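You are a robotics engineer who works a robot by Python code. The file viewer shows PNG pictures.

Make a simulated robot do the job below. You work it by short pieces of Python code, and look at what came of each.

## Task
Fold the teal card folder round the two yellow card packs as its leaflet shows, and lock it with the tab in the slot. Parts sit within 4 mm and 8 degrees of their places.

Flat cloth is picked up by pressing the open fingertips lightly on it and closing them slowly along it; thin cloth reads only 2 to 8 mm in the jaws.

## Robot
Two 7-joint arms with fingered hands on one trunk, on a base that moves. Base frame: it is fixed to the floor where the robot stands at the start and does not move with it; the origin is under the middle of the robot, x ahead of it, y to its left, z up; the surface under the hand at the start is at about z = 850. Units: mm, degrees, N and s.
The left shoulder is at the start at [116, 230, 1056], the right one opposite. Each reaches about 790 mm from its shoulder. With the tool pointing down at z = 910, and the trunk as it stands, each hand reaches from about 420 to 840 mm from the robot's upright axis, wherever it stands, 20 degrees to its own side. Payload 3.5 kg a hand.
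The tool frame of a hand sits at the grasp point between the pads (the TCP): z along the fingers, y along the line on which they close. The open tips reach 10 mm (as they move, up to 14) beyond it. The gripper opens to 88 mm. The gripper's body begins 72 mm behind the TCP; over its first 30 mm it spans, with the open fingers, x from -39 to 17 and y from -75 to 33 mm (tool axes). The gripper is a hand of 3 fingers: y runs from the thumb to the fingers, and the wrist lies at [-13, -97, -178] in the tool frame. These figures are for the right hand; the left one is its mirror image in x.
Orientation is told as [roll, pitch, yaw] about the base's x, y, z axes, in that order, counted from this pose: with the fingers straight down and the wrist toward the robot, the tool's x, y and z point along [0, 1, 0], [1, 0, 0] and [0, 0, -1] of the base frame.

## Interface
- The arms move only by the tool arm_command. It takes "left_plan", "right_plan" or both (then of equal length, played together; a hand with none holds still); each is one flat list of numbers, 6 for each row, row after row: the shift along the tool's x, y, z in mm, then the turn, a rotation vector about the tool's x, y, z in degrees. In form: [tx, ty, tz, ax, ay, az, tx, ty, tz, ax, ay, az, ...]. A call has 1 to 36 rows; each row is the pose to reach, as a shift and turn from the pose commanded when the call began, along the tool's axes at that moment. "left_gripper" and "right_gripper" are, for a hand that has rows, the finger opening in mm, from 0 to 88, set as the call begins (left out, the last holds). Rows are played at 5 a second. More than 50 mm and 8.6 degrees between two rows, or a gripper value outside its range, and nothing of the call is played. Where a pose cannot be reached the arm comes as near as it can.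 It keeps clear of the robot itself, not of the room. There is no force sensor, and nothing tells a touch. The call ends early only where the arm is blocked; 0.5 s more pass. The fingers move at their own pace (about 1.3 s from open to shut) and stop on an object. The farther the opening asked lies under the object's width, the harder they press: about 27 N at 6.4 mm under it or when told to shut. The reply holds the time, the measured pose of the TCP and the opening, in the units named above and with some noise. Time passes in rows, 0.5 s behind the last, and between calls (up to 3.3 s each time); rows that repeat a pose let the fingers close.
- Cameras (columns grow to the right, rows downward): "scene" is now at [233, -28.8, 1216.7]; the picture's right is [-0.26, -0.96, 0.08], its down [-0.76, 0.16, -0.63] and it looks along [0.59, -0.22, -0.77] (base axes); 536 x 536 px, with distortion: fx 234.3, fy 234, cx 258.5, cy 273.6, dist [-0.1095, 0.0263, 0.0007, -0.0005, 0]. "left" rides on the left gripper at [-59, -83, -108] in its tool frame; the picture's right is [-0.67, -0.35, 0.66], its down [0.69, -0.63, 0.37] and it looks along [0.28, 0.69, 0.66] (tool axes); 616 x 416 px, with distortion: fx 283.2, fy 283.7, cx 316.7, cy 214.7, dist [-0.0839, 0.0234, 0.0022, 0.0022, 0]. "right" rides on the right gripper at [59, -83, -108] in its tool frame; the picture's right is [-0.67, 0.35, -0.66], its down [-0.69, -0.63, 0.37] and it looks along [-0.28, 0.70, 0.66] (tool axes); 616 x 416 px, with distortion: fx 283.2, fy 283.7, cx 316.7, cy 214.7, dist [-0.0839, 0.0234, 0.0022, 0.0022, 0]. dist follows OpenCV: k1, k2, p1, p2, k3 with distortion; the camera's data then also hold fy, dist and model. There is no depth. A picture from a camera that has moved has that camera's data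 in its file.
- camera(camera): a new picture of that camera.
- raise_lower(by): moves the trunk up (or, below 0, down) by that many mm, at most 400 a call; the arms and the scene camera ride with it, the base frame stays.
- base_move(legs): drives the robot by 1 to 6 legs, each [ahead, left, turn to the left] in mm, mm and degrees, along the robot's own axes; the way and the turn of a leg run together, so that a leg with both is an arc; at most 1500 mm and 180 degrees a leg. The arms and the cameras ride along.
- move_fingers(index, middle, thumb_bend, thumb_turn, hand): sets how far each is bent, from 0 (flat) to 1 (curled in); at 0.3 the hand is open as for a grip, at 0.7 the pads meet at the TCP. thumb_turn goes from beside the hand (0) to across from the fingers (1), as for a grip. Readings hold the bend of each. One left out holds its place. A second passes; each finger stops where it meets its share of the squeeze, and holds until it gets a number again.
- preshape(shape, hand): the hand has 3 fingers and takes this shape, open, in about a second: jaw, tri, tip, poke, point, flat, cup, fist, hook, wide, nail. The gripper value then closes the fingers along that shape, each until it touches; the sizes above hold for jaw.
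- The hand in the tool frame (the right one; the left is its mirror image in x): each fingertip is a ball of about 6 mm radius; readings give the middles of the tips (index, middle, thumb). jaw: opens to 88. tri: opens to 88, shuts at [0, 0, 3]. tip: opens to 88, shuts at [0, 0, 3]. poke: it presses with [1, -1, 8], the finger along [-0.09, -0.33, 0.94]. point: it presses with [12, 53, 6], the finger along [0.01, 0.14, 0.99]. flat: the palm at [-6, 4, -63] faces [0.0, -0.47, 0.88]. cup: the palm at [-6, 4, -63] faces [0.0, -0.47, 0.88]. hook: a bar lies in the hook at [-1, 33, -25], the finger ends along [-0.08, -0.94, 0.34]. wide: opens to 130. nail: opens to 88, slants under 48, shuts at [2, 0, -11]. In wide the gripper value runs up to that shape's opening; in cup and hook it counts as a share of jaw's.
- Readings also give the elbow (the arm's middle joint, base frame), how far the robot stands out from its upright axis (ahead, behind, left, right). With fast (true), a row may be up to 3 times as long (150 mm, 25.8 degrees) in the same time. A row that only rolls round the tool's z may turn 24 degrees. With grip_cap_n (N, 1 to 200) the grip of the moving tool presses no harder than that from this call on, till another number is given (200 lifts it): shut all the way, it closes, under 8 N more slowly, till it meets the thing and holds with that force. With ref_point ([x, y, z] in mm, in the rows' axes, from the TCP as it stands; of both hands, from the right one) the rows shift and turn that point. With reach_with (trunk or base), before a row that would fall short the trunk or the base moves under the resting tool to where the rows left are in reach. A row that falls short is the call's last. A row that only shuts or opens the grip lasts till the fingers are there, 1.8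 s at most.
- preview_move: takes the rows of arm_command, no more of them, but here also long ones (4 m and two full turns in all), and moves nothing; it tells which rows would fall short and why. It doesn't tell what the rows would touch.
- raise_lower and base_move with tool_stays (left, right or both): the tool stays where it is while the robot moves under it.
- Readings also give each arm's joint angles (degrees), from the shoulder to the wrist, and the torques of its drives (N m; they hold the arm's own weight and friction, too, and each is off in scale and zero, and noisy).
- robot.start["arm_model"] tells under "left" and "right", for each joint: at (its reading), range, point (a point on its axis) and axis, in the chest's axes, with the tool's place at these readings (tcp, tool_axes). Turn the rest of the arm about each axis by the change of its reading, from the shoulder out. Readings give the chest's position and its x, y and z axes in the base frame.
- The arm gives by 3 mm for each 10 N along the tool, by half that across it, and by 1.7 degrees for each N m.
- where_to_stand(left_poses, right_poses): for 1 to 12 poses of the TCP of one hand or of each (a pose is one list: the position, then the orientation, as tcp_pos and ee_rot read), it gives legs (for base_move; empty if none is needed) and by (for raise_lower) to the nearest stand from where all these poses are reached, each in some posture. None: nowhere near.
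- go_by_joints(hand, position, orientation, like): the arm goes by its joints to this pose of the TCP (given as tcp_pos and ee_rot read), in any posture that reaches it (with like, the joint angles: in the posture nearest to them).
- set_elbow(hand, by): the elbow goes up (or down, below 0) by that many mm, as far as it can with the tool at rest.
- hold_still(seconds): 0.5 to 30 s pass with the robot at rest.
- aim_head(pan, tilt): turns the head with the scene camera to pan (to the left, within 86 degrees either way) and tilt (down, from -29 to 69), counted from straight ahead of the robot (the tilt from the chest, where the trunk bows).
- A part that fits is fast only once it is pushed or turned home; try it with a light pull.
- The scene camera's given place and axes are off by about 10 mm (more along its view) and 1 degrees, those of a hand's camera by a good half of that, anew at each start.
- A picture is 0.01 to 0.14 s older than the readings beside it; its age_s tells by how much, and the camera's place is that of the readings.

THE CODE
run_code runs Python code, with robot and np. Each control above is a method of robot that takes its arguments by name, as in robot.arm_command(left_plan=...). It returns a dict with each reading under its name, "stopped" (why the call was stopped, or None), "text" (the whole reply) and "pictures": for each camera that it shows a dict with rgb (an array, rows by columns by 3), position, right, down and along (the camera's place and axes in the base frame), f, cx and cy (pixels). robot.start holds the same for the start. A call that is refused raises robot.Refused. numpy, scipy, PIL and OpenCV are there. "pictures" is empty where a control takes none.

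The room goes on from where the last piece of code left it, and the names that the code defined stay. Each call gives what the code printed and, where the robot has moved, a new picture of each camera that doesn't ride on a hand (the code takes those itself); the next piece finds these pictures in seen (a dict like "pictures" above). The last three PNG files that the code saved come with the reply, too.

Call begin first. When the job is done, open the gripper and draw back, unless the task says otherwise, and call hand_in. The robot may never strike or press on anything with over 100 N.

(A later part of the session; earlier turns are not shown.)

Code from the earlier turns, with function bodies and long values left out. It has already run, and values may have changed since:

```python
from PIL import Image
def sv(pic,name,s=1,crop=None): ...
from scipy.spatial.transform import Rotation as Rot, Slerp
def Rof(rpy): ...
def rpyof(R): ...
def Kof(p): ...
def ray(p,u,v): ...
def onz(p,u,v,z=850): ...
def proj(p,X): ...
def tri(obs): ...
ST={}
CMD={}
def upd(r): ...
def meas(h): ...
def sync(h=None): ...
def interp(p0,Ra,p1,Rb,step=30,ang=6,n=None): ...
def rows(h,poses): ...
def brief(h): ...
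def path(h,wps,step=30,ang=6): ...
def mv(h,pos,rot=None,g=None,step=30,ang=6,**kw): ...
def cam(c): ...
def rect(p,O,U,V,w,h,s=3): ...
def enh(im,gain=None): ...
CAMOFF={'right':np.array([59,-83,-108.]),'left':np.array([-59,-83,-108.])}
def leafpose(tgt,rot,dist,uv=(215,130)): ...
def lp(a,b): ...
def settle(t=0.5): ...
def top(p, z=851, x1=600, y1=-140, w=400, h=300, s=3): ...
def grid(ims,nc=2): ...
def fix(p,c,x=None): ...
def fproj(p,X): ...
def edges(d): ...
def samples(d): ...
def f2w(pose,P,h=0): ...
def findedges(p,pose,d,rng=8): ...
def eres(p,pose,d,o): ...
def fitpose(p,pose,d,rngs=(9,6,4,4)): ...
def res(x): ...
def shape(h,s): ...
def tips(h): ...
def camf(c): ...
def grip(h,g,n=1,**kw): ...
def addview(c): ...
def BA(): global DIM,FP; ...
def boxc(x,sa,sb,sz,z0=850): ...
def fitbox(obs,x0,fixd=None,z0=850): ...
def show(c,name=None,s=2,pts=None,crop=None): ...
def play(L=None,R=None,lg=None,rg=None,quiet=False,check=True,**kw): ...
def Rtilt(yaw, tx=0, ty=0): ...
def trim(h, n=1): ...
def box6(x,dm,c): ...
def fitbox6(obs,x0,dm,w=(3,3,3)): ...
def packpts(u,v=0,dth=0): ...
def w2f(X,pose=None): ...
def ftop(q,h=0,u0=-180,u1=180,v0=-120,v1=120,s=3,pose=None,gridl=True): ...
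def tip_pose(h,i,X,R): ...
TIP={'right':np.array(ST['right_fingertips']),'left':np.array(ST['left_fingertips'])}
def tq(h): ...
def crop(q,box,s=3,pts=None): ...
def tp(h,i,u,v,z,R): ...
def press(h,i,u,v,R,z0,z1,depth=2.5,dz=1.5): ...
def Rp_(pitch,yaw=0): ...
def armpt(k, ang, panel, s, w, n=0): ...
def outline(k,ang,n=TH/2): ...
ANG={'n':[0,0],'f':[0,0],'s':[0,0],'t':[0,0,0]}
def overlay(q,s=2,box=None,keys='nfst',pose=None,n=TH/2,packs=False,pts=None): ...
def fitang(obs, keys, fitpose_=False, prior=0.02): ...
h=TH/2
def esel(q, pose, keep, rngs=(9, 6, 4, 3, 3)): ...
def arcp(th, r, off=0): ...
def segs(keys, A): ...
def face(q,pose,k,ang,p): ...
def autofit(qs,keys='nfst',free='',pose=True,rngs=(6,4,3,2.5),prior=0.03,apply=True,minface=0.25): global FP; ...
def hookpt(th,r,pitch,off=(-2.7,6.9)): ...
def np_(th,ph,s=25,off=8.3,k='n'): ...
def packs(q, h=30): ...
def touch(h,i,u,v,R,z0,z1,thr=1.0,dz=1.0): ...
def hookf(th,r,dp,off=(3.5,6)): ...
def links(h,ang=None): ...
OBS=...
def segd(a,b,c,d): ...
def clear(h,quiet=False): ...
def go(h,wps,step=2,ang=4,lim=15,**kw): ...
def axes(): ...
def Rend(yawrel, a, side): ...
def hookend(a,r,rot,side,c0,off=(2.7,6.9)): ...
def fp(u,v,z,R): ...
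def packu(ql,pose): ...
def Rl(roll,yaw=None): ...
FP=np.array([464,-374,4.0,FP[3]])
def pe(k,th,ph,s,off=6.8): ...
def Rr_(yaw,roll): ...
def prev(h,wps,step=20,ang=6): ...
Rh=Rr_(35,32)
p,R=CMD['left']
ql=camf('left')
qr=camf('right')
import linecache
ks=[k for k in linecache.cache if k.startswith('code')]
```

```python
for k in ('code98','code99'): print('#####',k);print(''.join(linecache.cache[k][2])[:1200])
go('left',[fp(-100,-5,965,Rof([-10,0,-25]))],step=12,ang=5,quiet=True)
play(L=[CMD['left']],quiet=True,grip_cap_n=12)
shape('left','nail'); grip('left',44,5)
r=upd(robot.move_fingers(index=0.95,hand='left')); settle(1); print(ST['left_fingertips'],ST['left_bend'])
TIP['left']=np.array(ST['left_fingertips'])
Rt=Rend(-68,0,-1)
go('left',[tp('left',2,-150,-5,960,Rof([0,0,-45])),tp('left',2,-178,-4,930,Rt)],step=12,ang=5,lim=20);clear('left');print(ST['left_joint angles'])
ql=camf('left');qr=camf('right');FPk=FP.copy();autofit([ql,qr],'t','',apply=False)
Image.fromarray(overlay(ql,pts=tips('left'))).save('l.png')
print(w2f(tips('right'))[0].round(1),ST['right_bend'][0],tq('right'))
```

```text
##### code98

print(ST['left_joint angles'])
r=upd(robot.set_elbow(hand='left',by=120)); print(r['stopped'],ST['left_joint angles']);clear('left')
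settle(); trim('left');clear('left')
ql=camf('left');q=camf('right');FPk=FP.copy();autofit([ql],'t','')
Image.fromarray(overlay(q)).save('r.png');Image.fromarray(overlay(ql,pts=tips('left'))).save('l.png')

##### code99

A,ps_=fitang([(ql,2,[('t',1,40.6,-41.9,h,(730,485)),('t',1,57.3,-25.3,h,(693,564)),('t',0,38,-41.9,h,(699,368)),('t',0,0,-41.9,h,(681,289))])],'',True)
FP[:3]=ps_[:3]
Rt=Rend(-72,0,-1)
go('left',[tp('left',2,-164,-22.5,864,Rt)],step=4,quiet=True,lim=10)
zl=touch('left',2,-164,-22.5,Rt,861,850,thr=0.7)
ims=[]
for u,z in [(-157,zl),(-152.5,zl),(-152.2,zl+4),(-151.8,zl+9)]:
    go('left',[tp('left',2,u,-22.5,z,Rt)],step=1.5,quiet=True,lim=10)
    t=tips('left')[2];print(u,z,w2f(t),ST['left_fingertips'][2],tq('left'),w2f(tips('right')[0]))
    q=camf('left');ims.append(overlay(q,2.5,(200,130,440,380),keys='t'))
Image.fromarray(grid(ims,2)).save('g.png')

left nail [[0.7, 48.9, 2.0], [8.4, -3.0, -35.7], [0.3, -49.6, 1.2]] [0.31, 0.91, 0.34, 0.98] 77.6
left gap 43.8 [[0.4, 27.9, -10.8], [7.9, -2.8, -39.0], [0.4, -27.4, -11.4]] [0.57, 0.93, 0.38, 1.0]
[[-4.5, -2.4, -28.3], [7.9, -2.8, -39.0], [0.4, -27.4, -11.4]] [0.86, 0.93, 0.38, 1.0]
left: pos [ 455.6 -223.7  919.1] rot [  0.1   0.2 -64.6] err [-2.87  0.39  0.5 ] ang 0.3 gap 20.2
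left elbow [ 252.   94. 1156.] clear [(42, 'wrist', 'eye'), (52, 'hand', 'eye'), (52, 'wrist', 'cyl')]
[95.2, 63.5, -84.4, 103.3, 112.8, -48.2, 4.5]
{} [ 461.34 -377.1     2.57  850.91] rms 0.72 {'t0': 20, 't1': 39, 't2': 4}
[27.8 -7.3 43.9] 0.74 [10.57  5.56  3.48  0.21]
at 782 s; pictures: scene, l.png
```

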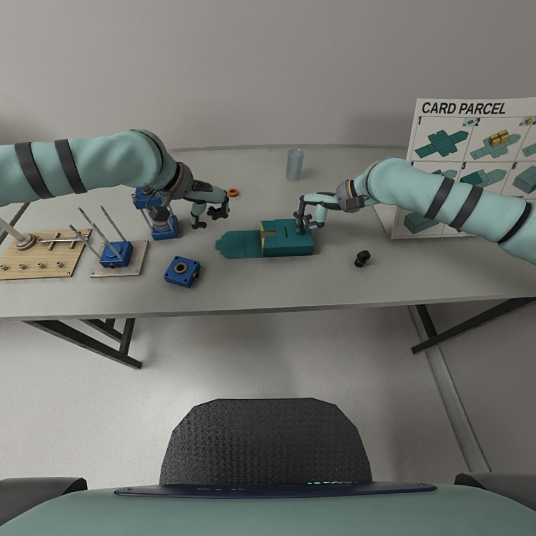

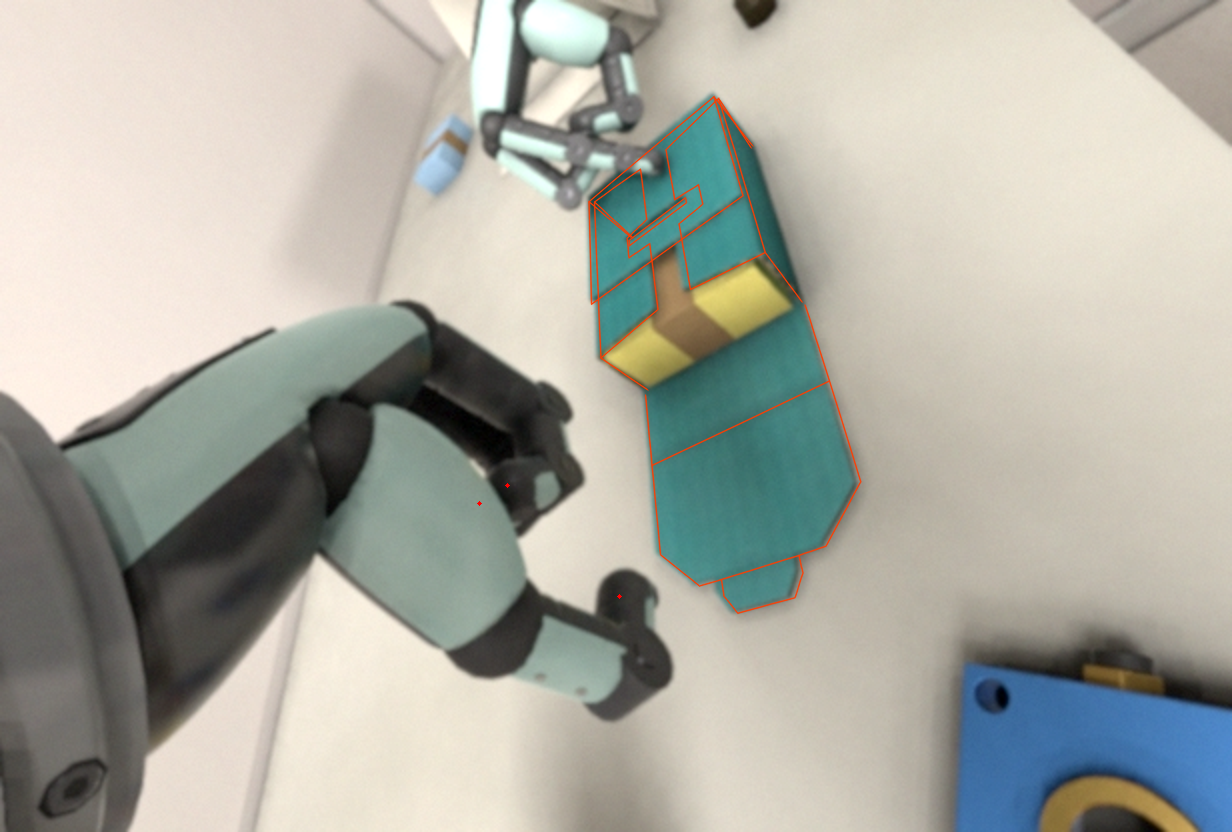

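```python
FP[:3]=[461.34,-377.1,2.57]
def wclear(pose,h='left'):
    # wrist, hand and camera of the given pose, with the forearm's direction as now
    p0,Q0=meas(h);L=links(h);p,Q=pose
    w5=p+Q@(Q0.T@(L[5]-p0));w6=p+Q@(Q0.T@(L[6]-p0));w4=w5+(L[4]-L[5]);cm=p+Q@CAMOFF[h]
    parts={'fore':(w4,w5,50),'wrist':(w5,w6,52),'hand':(w6,p+Q@[0,-10,-80],42),'cam':(cm,cm+Q@[0,-12,-12],25)}
    return sorted((round(segd(a,b,np.array(c,float),np.array(d,float))-r1-r2),n,m) for n,(a,b,r1) in parts.items() for m,(c,d,r2) in OBS.items())[:3],cm.round()
for y in (-72,-65,-58):
    for rot in (0,6): print(y,rot,wclear(tp('left',2,-176,-4,856,Rend(y,rot,-1))))
settle(3)
print(w2f(tips('right'))[0].round(1),ST['right_bend'][0],ST['right_fingertips'][0],tq('right'))
```

```text
-72 0 ([(8, 'wrist', 'cyl'), (18, 'fore', 'rod2'), (18, 'hand', 'cyl')], array([ 374., -170.,  953.]))
-72 6 ([(19, 'wrist', 'cyl'), (29, 'hand', 'cyl'), (31, 'fore', 'rod2')], array([ 375., -181.,  956.]))
-65 0 ([(12, 'wrist', 'cyl'), (22, 'fore', 'rod2'), (22, 'hand', 'cyl')], array([ 371., -180.,  953.]))
-65 6 ([(22, 'wrist', 'cyl'), (32, 'hand', 'cyl'), (34, 'fore', 'rod2')], array([ 372., -190.,  955.]))
-58 0 ([(16, 'wrist', 'cyl'), (26, 'fore', 'rod2'), (26, 'hand', 'cyl')], array([ 369., -189.,  953.]))
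-58 6 ([(26, 'wrist', 'cyl'), (36, 'hand', 'cyl'), (38, 'fore', 'rod2')], array([ 369., -200.,  954.]))
[22.5 -2.2 43.8] 0.71 [1.5, 1.0, 2.9] [ 8.05  4.69  1.72 -1.2 ]
at 785 s; pictures: scene
```

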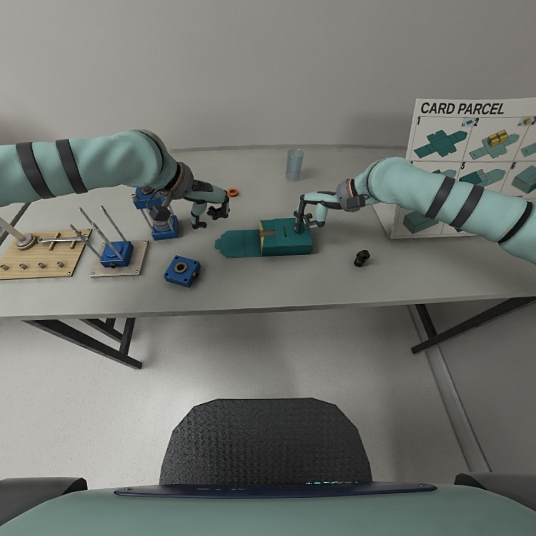

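```python
r=upd(robot.move_fingers(index=0.71,hand='right'))
for i in range(6):
    print(w2f(tips('right'))[0].round(1),ST['right_bend'][0],ST['right_fingertips'][0],tq('right'))
    settle(1.5)
ql=camf('left');qr=camf('right');autofit([ql,qr],'t','',apply=False)
Image.fromarray(overlay(qr,3,box=(120,100,440,416),keys='st')).save('r.png')
```

```text
[16.   0.5 43. ] 0.71 [6.3, 6.6, 1.8] [10.7   6.15  3.89 -1.04]
[16.7 -0.7 44.1] 0.71 [4.1, 4.9, 2.0] [ 8.67  6.11  2.07 -1.27]
[23.5 -3.5 43. ] 0.73 [3.9, -1.6, 1.3] [9.82 5.02 3.44 0.63]
[19.3 -0.4 43.4] 0.71 [7.2, 4.1, 1.6] [10.77  4.25  4.12  0.41]
[19.5  0.1 43.7] 0.71 [4.3, 4.9, 1.0] [10.57  5.06  3.77 -1.66]
[18.7  1.2 42.3] 0.71 [2.9, 5.1, 1.5] [ 9.35  6.01  2.38 -1.56]
{} [ 459.93 -378.42    2.29  850.91] rms 0.5 {'t0': 21, 't1': 37, 't2': 4}
at 796 s; pictures: scene, r.png
```

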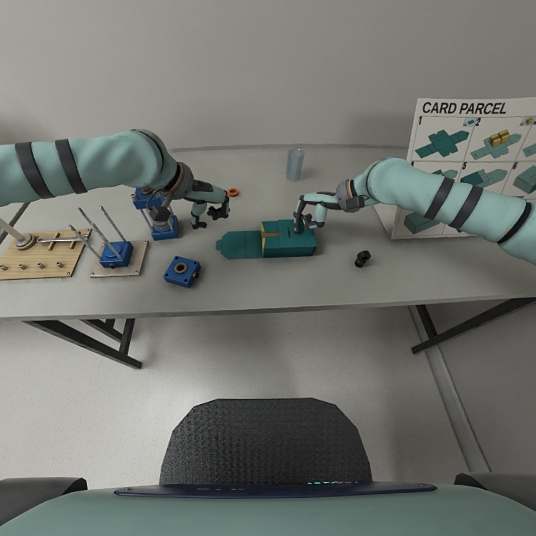

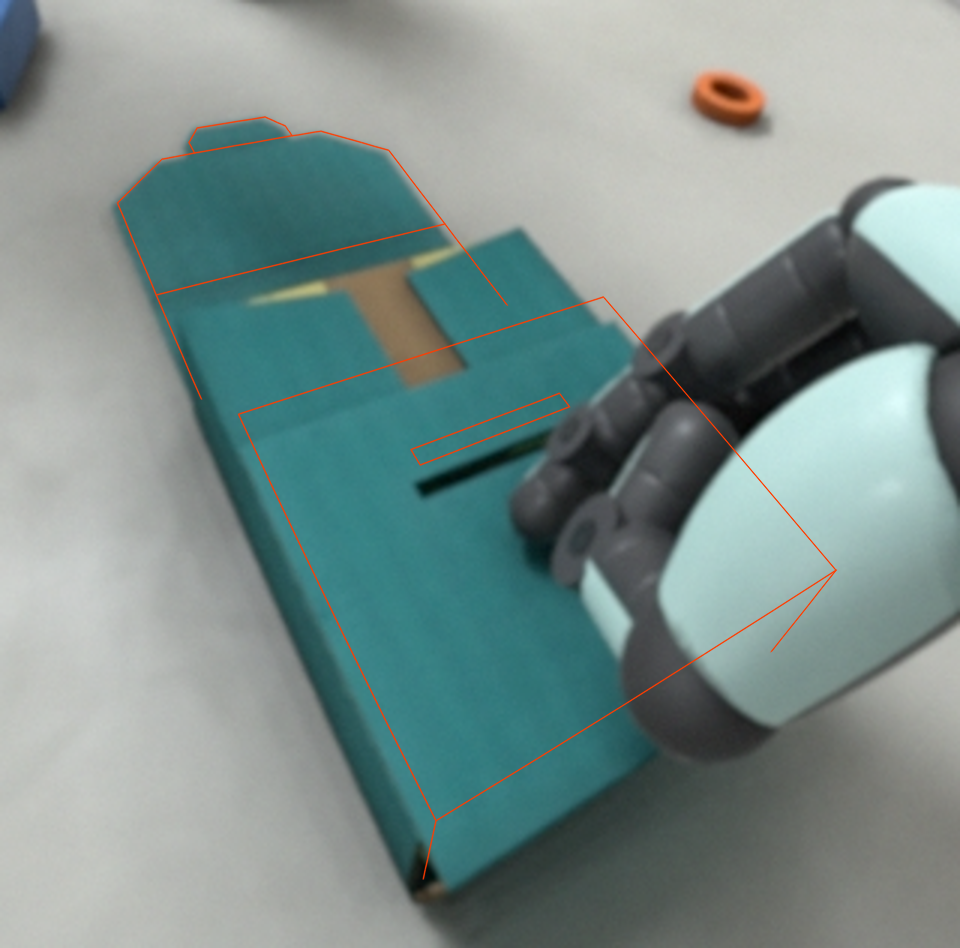

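```python
r=upd(robot.move_fingers(index=0.68,hand='right'))
def rr(): print('R',w2f(tips('right'))[0].round(1),ST['right_bend'][0],ST['right_fingertips'][0],tq('right'))
rr()
FP[:3]=[459.93,-378.42,2.29]
go('left',[fp(-110,-5,965,Rof([-12,0,-25]))],step=20,ang=8,quiet=True);rr()
shape('left','jaw');grip('left',38,6);rr()
TIP['left']=np.array(ST['left_fingertips'])
U,V=axes()
Rl5=Rot.from_rotvec(U*np.radians(4.5)).as_matrix()@Rl(-20)
go('left',[fp(-48,0,925,Rl5)],step=20,ang=8,quiet=True);rr()
trim('left');rr()
print(w2f(tips('left')).round(1).tolist())
ANG['s']=[80,99]
ql=camf('left');qr=camf('right');autofit([ql,qr],'t','')
Image.fromarray(overlay(ql,3,box=(220,120,560,416),keys='nfst')).save('l.png')
```

```text
R [19.6 -4.  44.1] 0.72 [6.2, -0.4, 2.1] [9.33 6.21 2.91 0.2 ]
R [ 9.8  3.  42.6] 0.61 [6.9, 10.1, 4.5] [10.35  5.82  3.13 -1.3 ]
left jaw [[-4.9, 44.4, 4.7], [8.3, 42.7, 3.5], [-1.1, -49.5, 1.9]] [0.35, 0.36, 0.3, 0.97] 78.7
left gap 37.3 [[-4.5, 25.4, 3.4], [8.3, 24.7, 3.3], [0.1, -26.7, 3.2]] [0.53, 0.52, 0.54, 1.0]
R [ 9.8  3.2 42.6] 0.6 [6.9, 10.1, 4.5] [ 9.88  5.68  3.15 -1.26]
R [10.   3.2 42.6] 0.6 [6.9, 10.1, 4.5] [ 9.83  5.95  3.27 -1.13]
trim left: pos [ 457.7 -329.4  923.8] rot [-20.2  -4.7   2.3] err [-0.31  1.06 -1.2 ] ang 0.3 gap 37.6
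R [10.1  3.2 42.6] 0.6 [6.9, 10.1, 4.5] [10.01  5.75  3.26 -1.16]
[[-43.7, 25.2, 73.3], [-55.7, 24.8, 69.0], [-48.1, -26.6, 67.7]]
{} [ 461.78 -375.54    3.3   850.91] rms 0.56 {'t0': 15, 't1': 26}
at 805 s; pictures: scene, l.png
```

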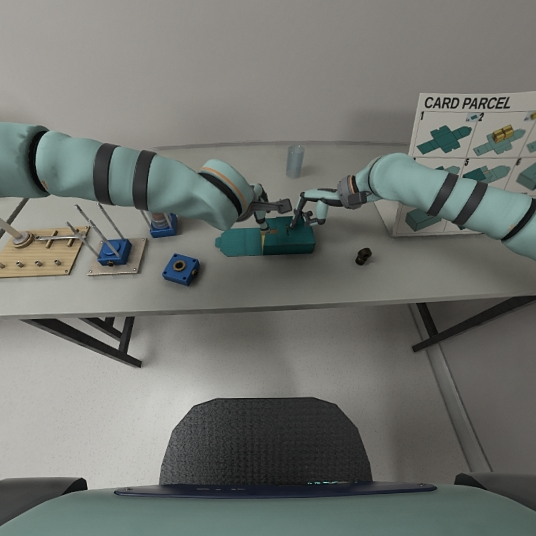

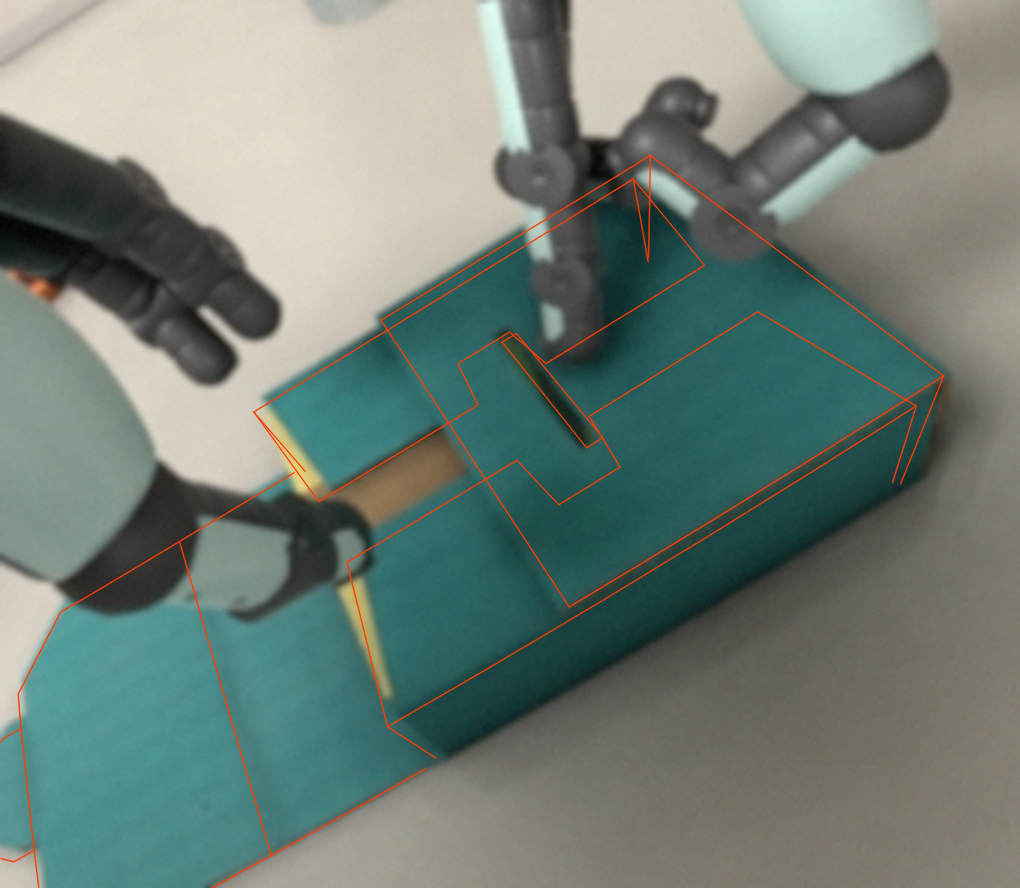

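```python
def P3(x,y,box=(220,120),s=3): return (x+box[0]*s,y+box[1]*s)
A,ps_=fitang([(ql,3,[('f',1,0,-55.4,-h,P3(263,398)),('n',0,0,-55.4,-h,P3(446,757)),('t',0,38,-41.9,h,P3(273,853))])],'',True)
FP[:3]=[460.6,-377.6,2.9]
U,V=axes();Rl5=Rot.from_rotvec(U*np.radians(4.5)).as_matrix()@Rl(-20)
go('left',[fp(-38,0,903,Rl5)],step=6,quiet=True)
print(w2f(tips('left')).round(1).tolist(),tq('left'))
for z in (898,895,893.3):
    go('left',[fp(-38,0,z,Rl5)],step=1.5,quiet=True)
    print(z,w2f(tips('left')).round(1).tolist(),tq('left'))
ql=show('left',s=1.5)
```

```text
{} [ 460.97 -377.95    2.29  850.91] rms 1.17
[[-33.2, 24.1, 50.7], [-45.2, 23.8, 46.4], [-37.7, -27.7, 45.3]] [8.99 3.46 6.33 0.35]
898 [[-32.5, 24.6, 45.9], [-44.5, 24.2, 41.6], [-36.2, -27.0, 42.6]] [ 8.43  3.08  5.13 -0.14]
895 [[-31.9, 24.4, 45.8], [-44.0, 24.1, 41.5], [-36.6, -26.0, 41.9]] [7.55 3.35 3.71 0.48]
893.3 [[-31.0, 24.7, 46.0], [-43.0, 24.3, 41.6], [-35.6, -24.6, 42.2]] [6.54 2.32 2.39 0.66]
at 810 s; pictures: scene, l.png
```

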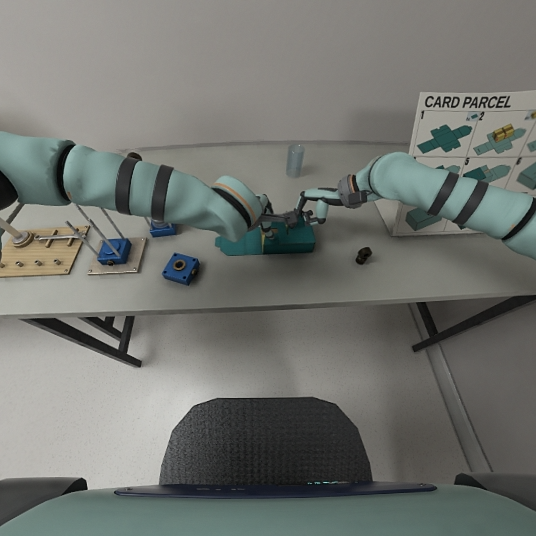

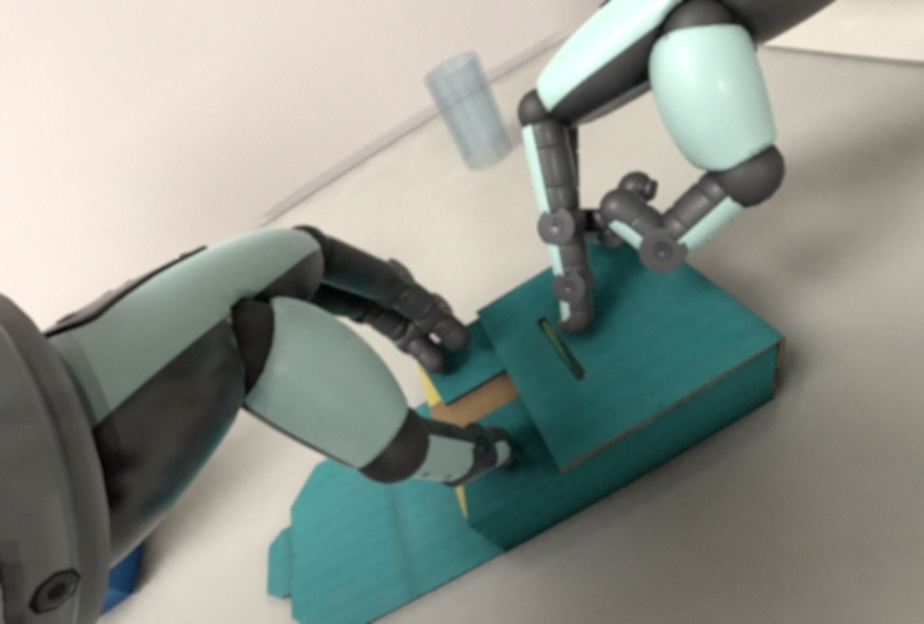

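```python
TIP['right']=np.array(ST['right_fingertips'])
for u,z in [(11,50),(18,65),(35,82),(60,92),(95,95)]:
    go('right',[tp('right',0,u,2,FP[3]+z,Rh)],step=7,quiet=True)
shape('right','jaw');play(R=[CMD['right']]*6,rg=30,quiet=True,grip_cap_n=12)
TIP['right']=np.array(ST['right_fingertips']);print(TIP['right'],ST['right_bend'])
Rj=Rr_(0,35)
go('right',[fp(95,0,FP[3]+85,Rj)],step=10,ang=6,quiet=True)
trim('right');clear('right')
print(w2f(tips('right')).round(1).tolist(),ST['right_joint angles'])
ANG['s']=[66,70]
ql=camf('left');qr=camf('right')
autofit([ql,qr],keys='nfst',free='s')
Image.fromarray(overlay(ql,1.5,keys='nfst')).save('l.png');Image.fromarray(overlay(qr,1.5,keys='nfst')).save('r.png')
```

```text
right jaw [[5.7, 46.9, 2.5], [-8.2, 43.6, 4.0], [-0.3, -46.6, 2.2]] [0.32, 0.36, 0.33, 0.97] 79.7
[[  5.7  21.1   2.6]
 [ -9.1  21.2   4. ]
 [  0.  -20.6   2.5]] [0.57, 0.56, 0.57, 1.0]
trim right: pos [ 466.5 -474.   934.8] rot [34.9  0.3  3. ] err [ 1.09 -1.52 -1.11] ang 0.3 gap 28.0
right elbow [ 191. -807. 1129.] clear [(101, 'hand', 'leaf'), (114, 'wrist', 'leaf'), (148, 'fore', 'leaf')]
[[90.4, 22.1, 84.9], [101.7, 22.2, 75.3], [95.2, -19.6, 81.9]] [79.6, 79.3, -71.9, 117.1, 78.6, -39.1, 88.4]
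{'s': array([68.8, 78.8])} [ 460.25 -377.48    2.69  850.91] rms 0.72 {'n1': 6, 'f0': 1, 't0': 15, 't1': 24, 't2': 3, 'f1': 2, 's1': 22}
at 822 s; pictures: scene, l.png, r.png
```

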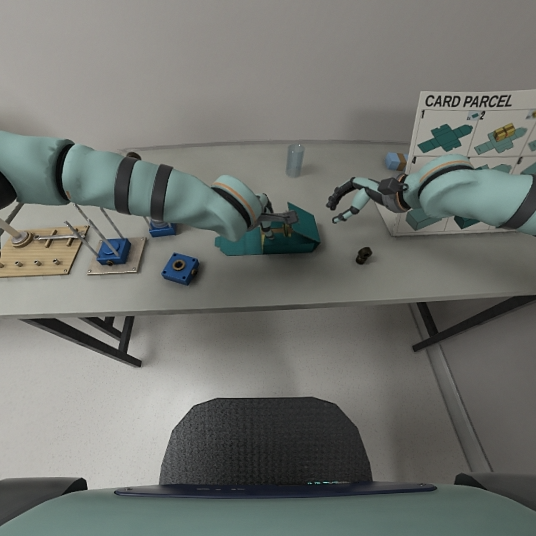

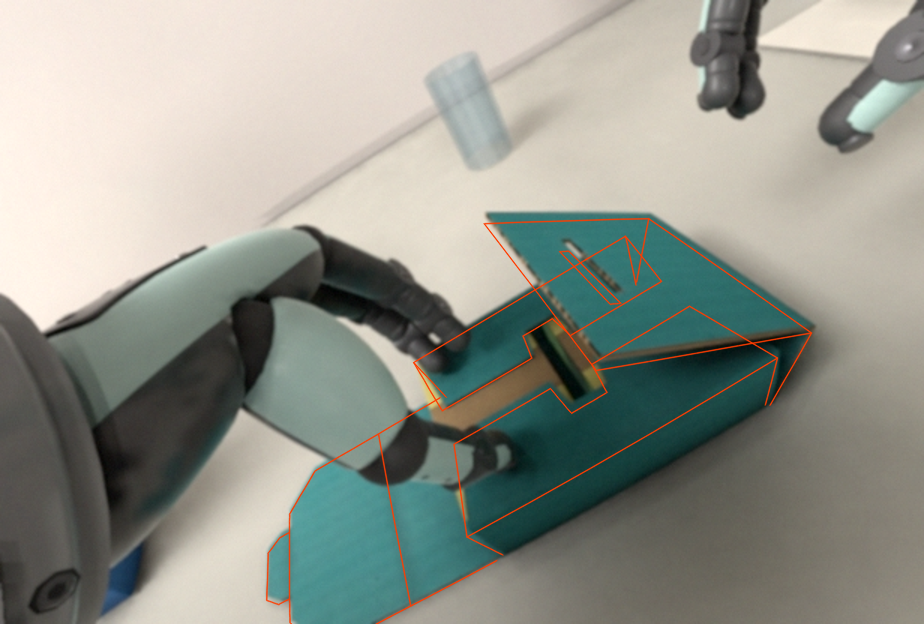

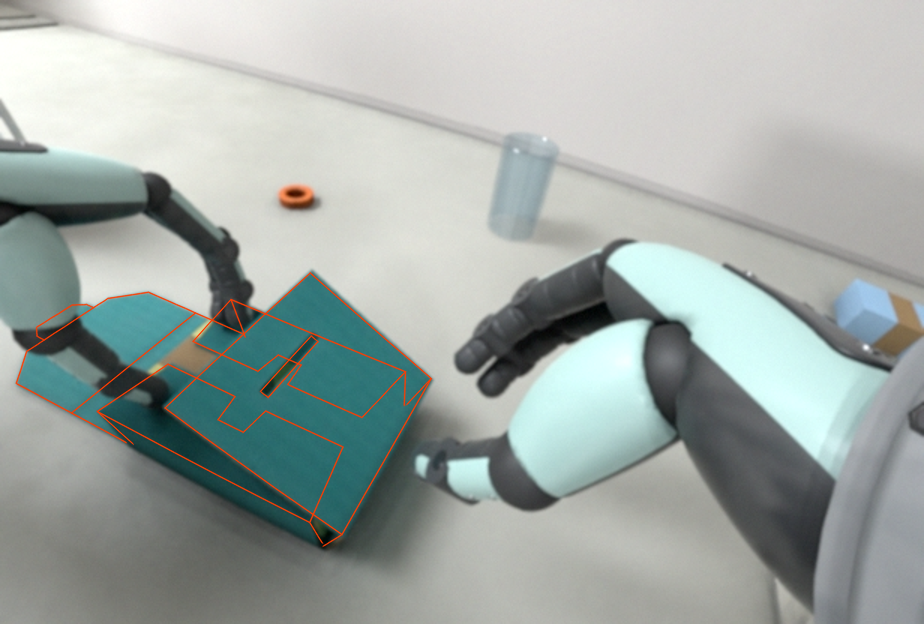

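```python
U,V=axes()
Rj=Rot.from_rotvec(U*np.radians(6.5)).as_matrix()@Rr_(0,35)
print((TIP['right']@Rj.T).round(1))
for a,off in [((69,79,33),22),((69,79,33),12),((80,78,31),10),((90,80,29.5),9),((92,85,28.5),8.4)]:
    u,z=pe('s',*a,off)
    go('right',[tp('right',2,u,-21,z,Rj)],step=8 if off>20 else 3,ang=3,lim=12,quiet=True)
    print(a,round(u,1),round(z-FP[3],1),w2f(tips('right')).round(1).tolist(),tq('right'))
ANG['s']=[91,87]
ql=camf('left');qr=camf('right')
Image.fromarray(overlay(ql,3,box=(220,90,560,400),keys='s')).save('l.png');Image.fromarray(overlay(qr,3,box=(100,120,440,416),keys='nfst')).save('r.png')
```

```text
[[ 20.5   7.1   3.5]
 [ 22.2  -4.1  -6. ]
 [-20.3   0.5  -4.4]]
(69, 79, 33) 53.4 67.9 [[49.8, 20.4, 74.9], [61.1, 21.5, 65.3], [54.5, -20.7, 67.1]] [10.66  5.82  6.49  0.19]
(69, 79, 33) 48.1 59.4 [[44.1, 20.3, 67.5], [55.4, 21.5, 57.9], [48.8, -20.8, 59.7]] [10.8   6.19  6.17  0.04]
(80, 78, 31) 38.3 54.5 [[33.3, 20.9, 61.8], [44.6, 22.1, 52.2], [38.0, -21.3, 53.3]] [10.41  5.44  5.91  0.12]
(90, 80, 29.5) 29.7 48.1 [[24.8, 20.3, 55.7], [36.1, 21.5, 46.1], [29.5, -21.9, 47.2]] [11.28  5.46  6.2   0.64]
(92, 85, 28.5) 28.0 44.0 [[23.7, 20.7, 53.6], [35.5, 21.5, 44.2], [28.0, -20.4, 45.9]] [10.05  5.33  4.26  0.32]
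at 828 s; pictures: scene, l.png, r.png
```

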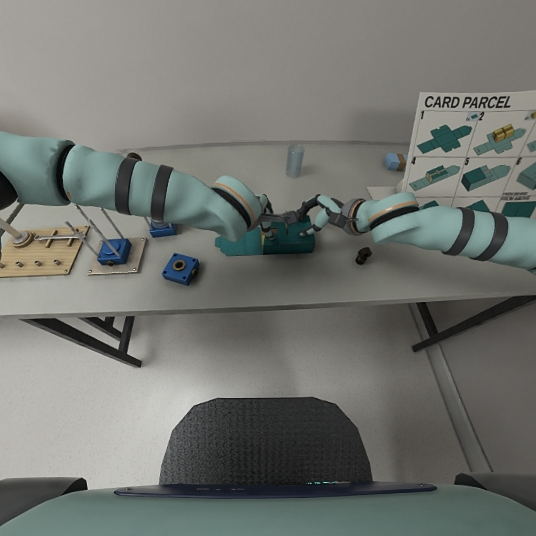

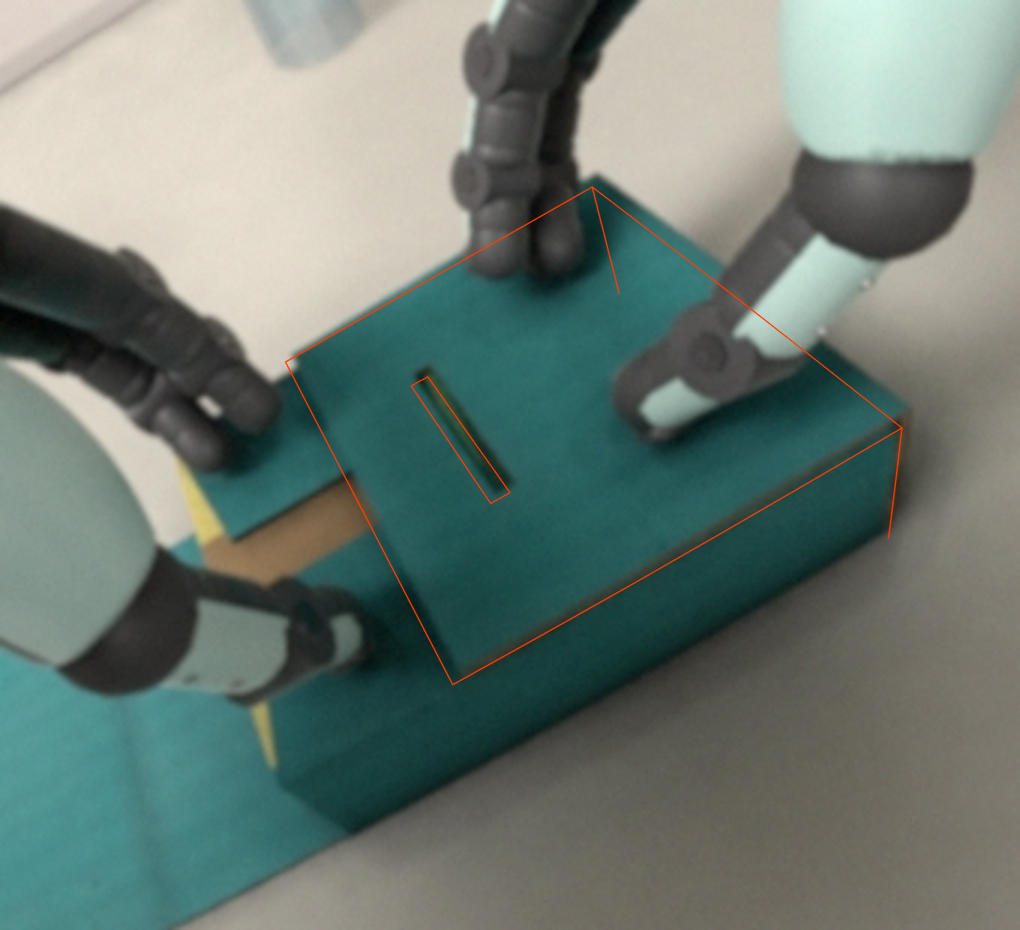

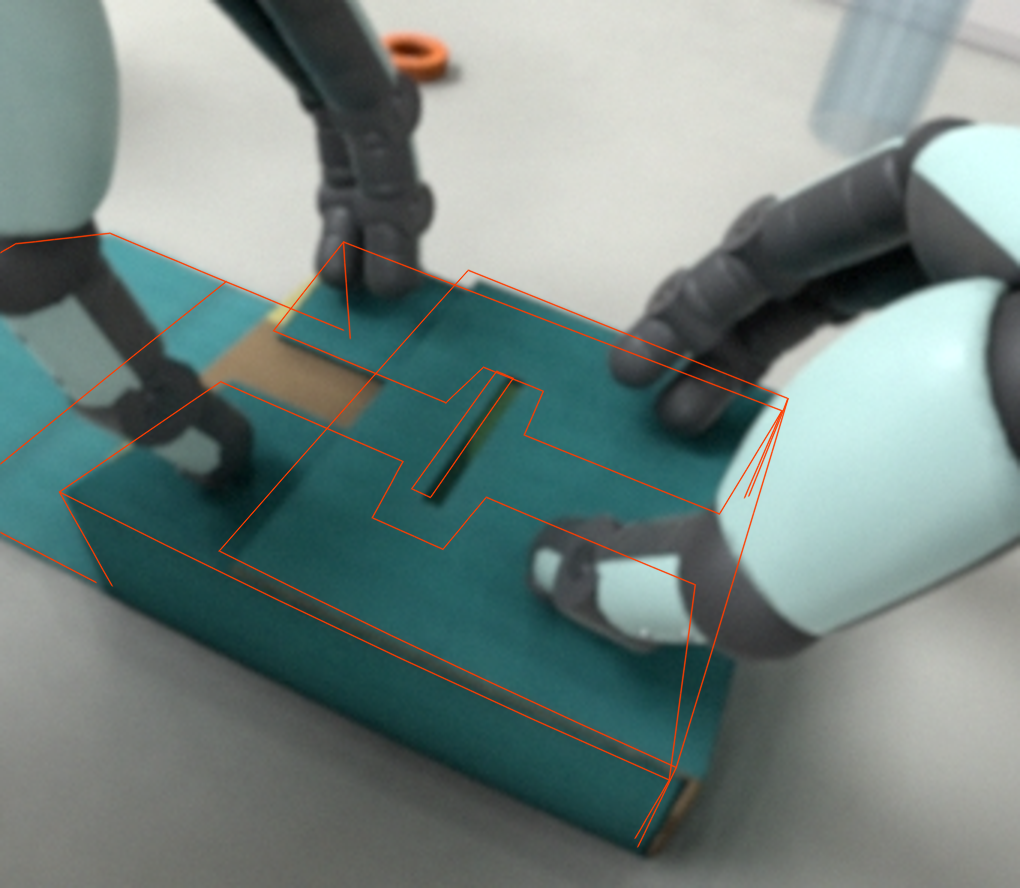

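```python
for u,z in [(25.5,43.5),(25,42),(25,41)]:
    go('right',[tp('right',2,u,-21,FP[3]+z,Rj)],step=1,quiet=True)
    print(u,z,w2f(tips('right')).round(1).tolist(),tq('right'))
p,R=CMD['left']
go('left',[(p+[0,0,6],R),(p+[0,3,13],R),(p+[0,22,50],R)],step=4,quiet=True)
for i in range(2):
    settle(2);print(w2f(tips('right')).round(1).tolist(),ST['right_bend'],tq('right'))
ANG['s']=[91,88]
ql=camf('left');qr=camf('right')
Image.fromarray(overlay(ql,3,box=(220,120,560,416),keys='nfs')).save('l.png');Image.fromarray(overlay(qr,3,box=(0,120,380,416),keys='nfst')).save('r.png')
```

```text
25.5 43.5 [[21.3, 20.0, 53.7], [33.1, 22.4, 44.3], [25.6, -21.1, 46.0]] [8.46 3.77 3.72 1.1 ]
25 42 [[21.3, 20.2, 53.8], [33.5, 21.3, 44.7], [25.2, -22.6, 45.4]] [7.37 3.07 2.38 1.25]
25 41 [[20.8, 21.2, 52.3], [33.0, 22.3, 43.2], [24.8, -21.2, 45.1]] [7.49 3.19 1.63 0.49]
[[20.2, 20.8, 52.1], [32.4, 21.9, 43.0], [24.7, -21.7, 44.3]] [0.56, 0.57, 0.55, 1.0] [ 7.13  4.84  1.18 -0.34]
[[20.6, 20.6, 52.0], [32.8, 21.7, 43.0], [25.3, -21.3, 44.1]] [0.56, 0.56, 0.56, 1.0] [ 6.88  4.25  1.76 -0.19]
at 838 s; pictures: scene, l.png, r.png
```

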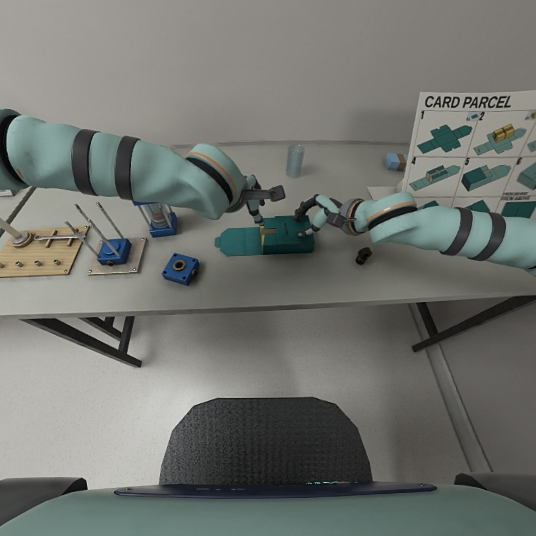

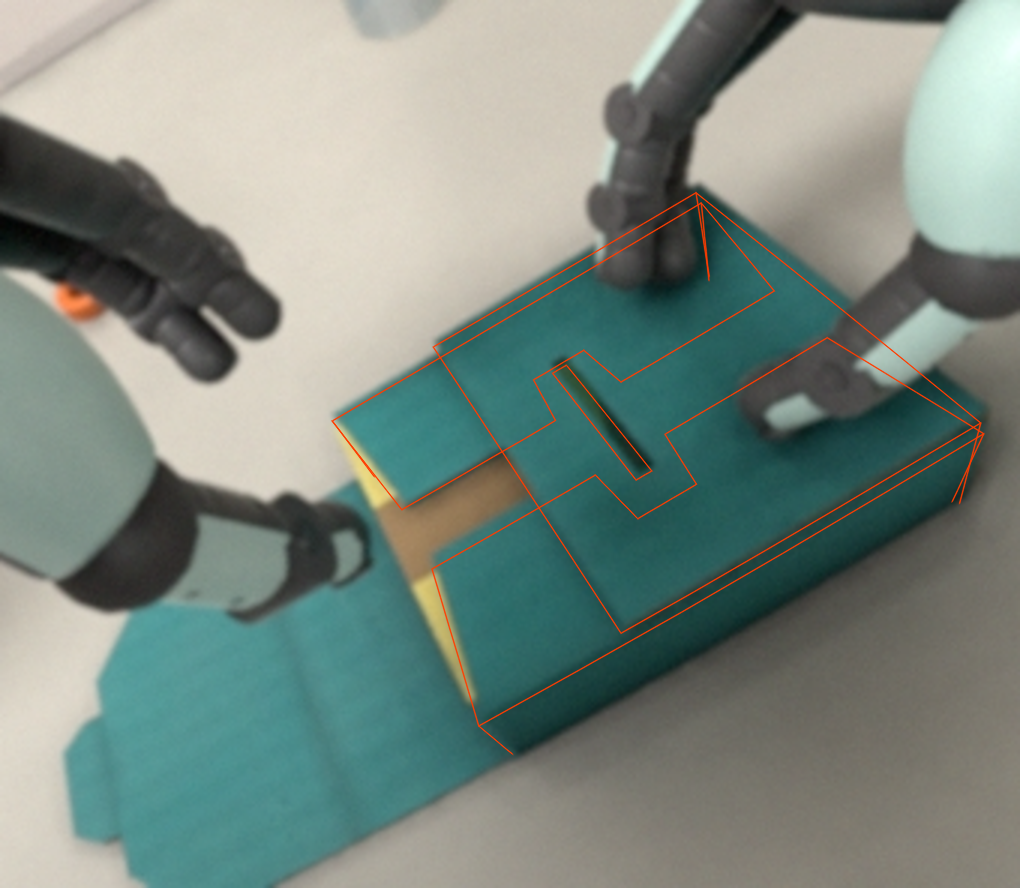

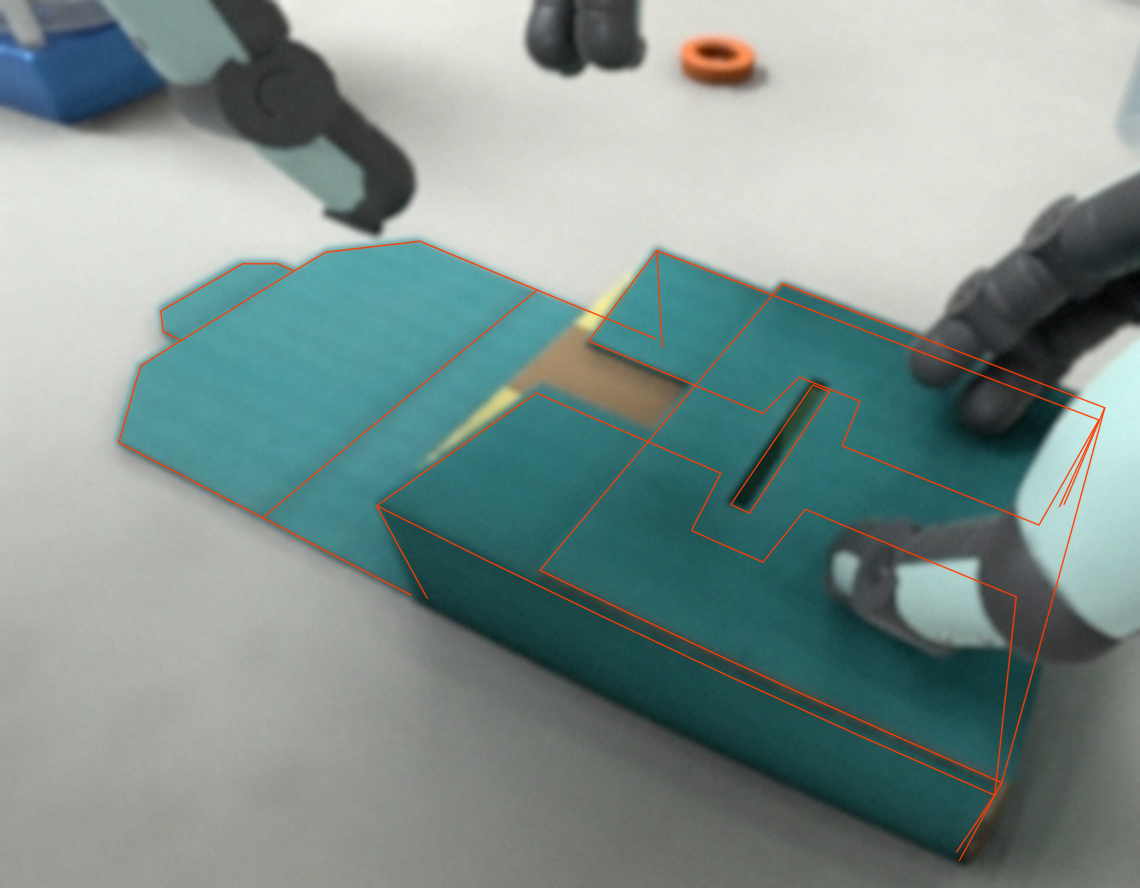

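```python
go('left',[fp(-100,-5,965,Rof([-10,0,-25]))],step=12,ang=6,quiet=True)
shape('left','nail'); grip('left',44,5)
r=upd(robot.move_fingers(index=0.95,hand='left')); settle(1); print(ST['left_fingertips'],ST['left_bend'])
TIP['left']=np.array(ST['left_fingertips'])
YR=-64
Rt=Rend(YR,3,-1)
go('left',[tp('left',2,-150,-5,960,Rof([0,0,-45])),tp('left',2,-178,-3,925,Rt)],step=12,ang=6,lim=20,quiet=True);clear('left')
go('left',[tp('left',2,-178,-3,890,Rt)],step=8,lim=15,quiet=True);clear('left')
go('left',[tp('left',2,-178,-3,872,Rt)],step=6,lim=12,quiet=True);trim('left');clear('left');print(ST['left_joint angles'])
ql=camf('left');qr=camf('right');autofit([ql],'t','',apply=False);autofit([qr],'t','',apply=False)
Image.fromarray(overlay(ql,keys='t',pts=tips('left'))).save('l.png');Image.fromarray(overlay(qr,4,box=(0,120,240,320),keys='t',pts=tips('left'))).save('r.png')
print(w2f(tips('right')).round(1).tolist(),tq('right'))
```

```text
left nail [[0.4, 48.5, 1.7], [6.4, -3.5, -37.0], [0.2, -48.9, 2.1]] [0.32, 0.91, 0.35, 0.98] 75.8
left gap 43.6 [[-0.7, 27.5, -10.0], [8.1, -2.8, -40.0], [-0.1, -28.8, -10.6]] [0.57, 0.93, 0.38, 1.0]
[[-5.1, -3.5, -30.2], [8.1, -2.8, -40.0], [0.5, -28.4, -12.4]] [0.87, 0.93, 0.38, 1.0]
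left elbow [ 259.   86. 1164.] clear [(41, 'wrist', 'eye'), (48, 'wrist', 'cyl'), (51, 'hand', 'eye')]
left elbow [ 265.   82. 1145.] clear [(28, 'wrist', 'cyl'), (37, 'hand', 'cyl'), (38, 'wrist', 'eye')]
left elbow [ 265.   82. 1145.] clear [(28, 'wrist', 'cyl'), (37, 'hand', 'cyl'), (38, 'wrist', 'eye')]
left elbow [ 266.   82. 1135.] clear [(19, 'wrist', 'cyl'), (29, 'hand', 'cyl'), (36, 'wrist', 'eye')]
trim left: pos [ 460.2 -224.5  858.2] rot [  1.2   2.5 -61.1] err [-1.85 -0.22 -0.07] ang 0.3 gap 20.3
left elbow [ 266.   82. 1136.] clear [(21, 'wrist', 'cyl'), (31, 'hand', 'cyl'), (37, 'wrist', 'eye')]
[94.9, 59.8, -91.8, 102.0, 101.6, -41.5, 11.3]
{} [ 460.04 -377.23    2.8   850.91] rms 0.24 {'t0': 12, 't1': 17}
{} [ 459.12 -375.47    2.69  850.91] rms 0.12 {'t0': 10, 't1': 26, 't2': 4}
[[20.2, 22.1, 53.4], [31.3, 23.2, 43.6], [24.3, -20.5, 44.6]] [6.85 3.57 0.88 0.1 ]
at 850 s; pictures: scene, l.png, r.png
```

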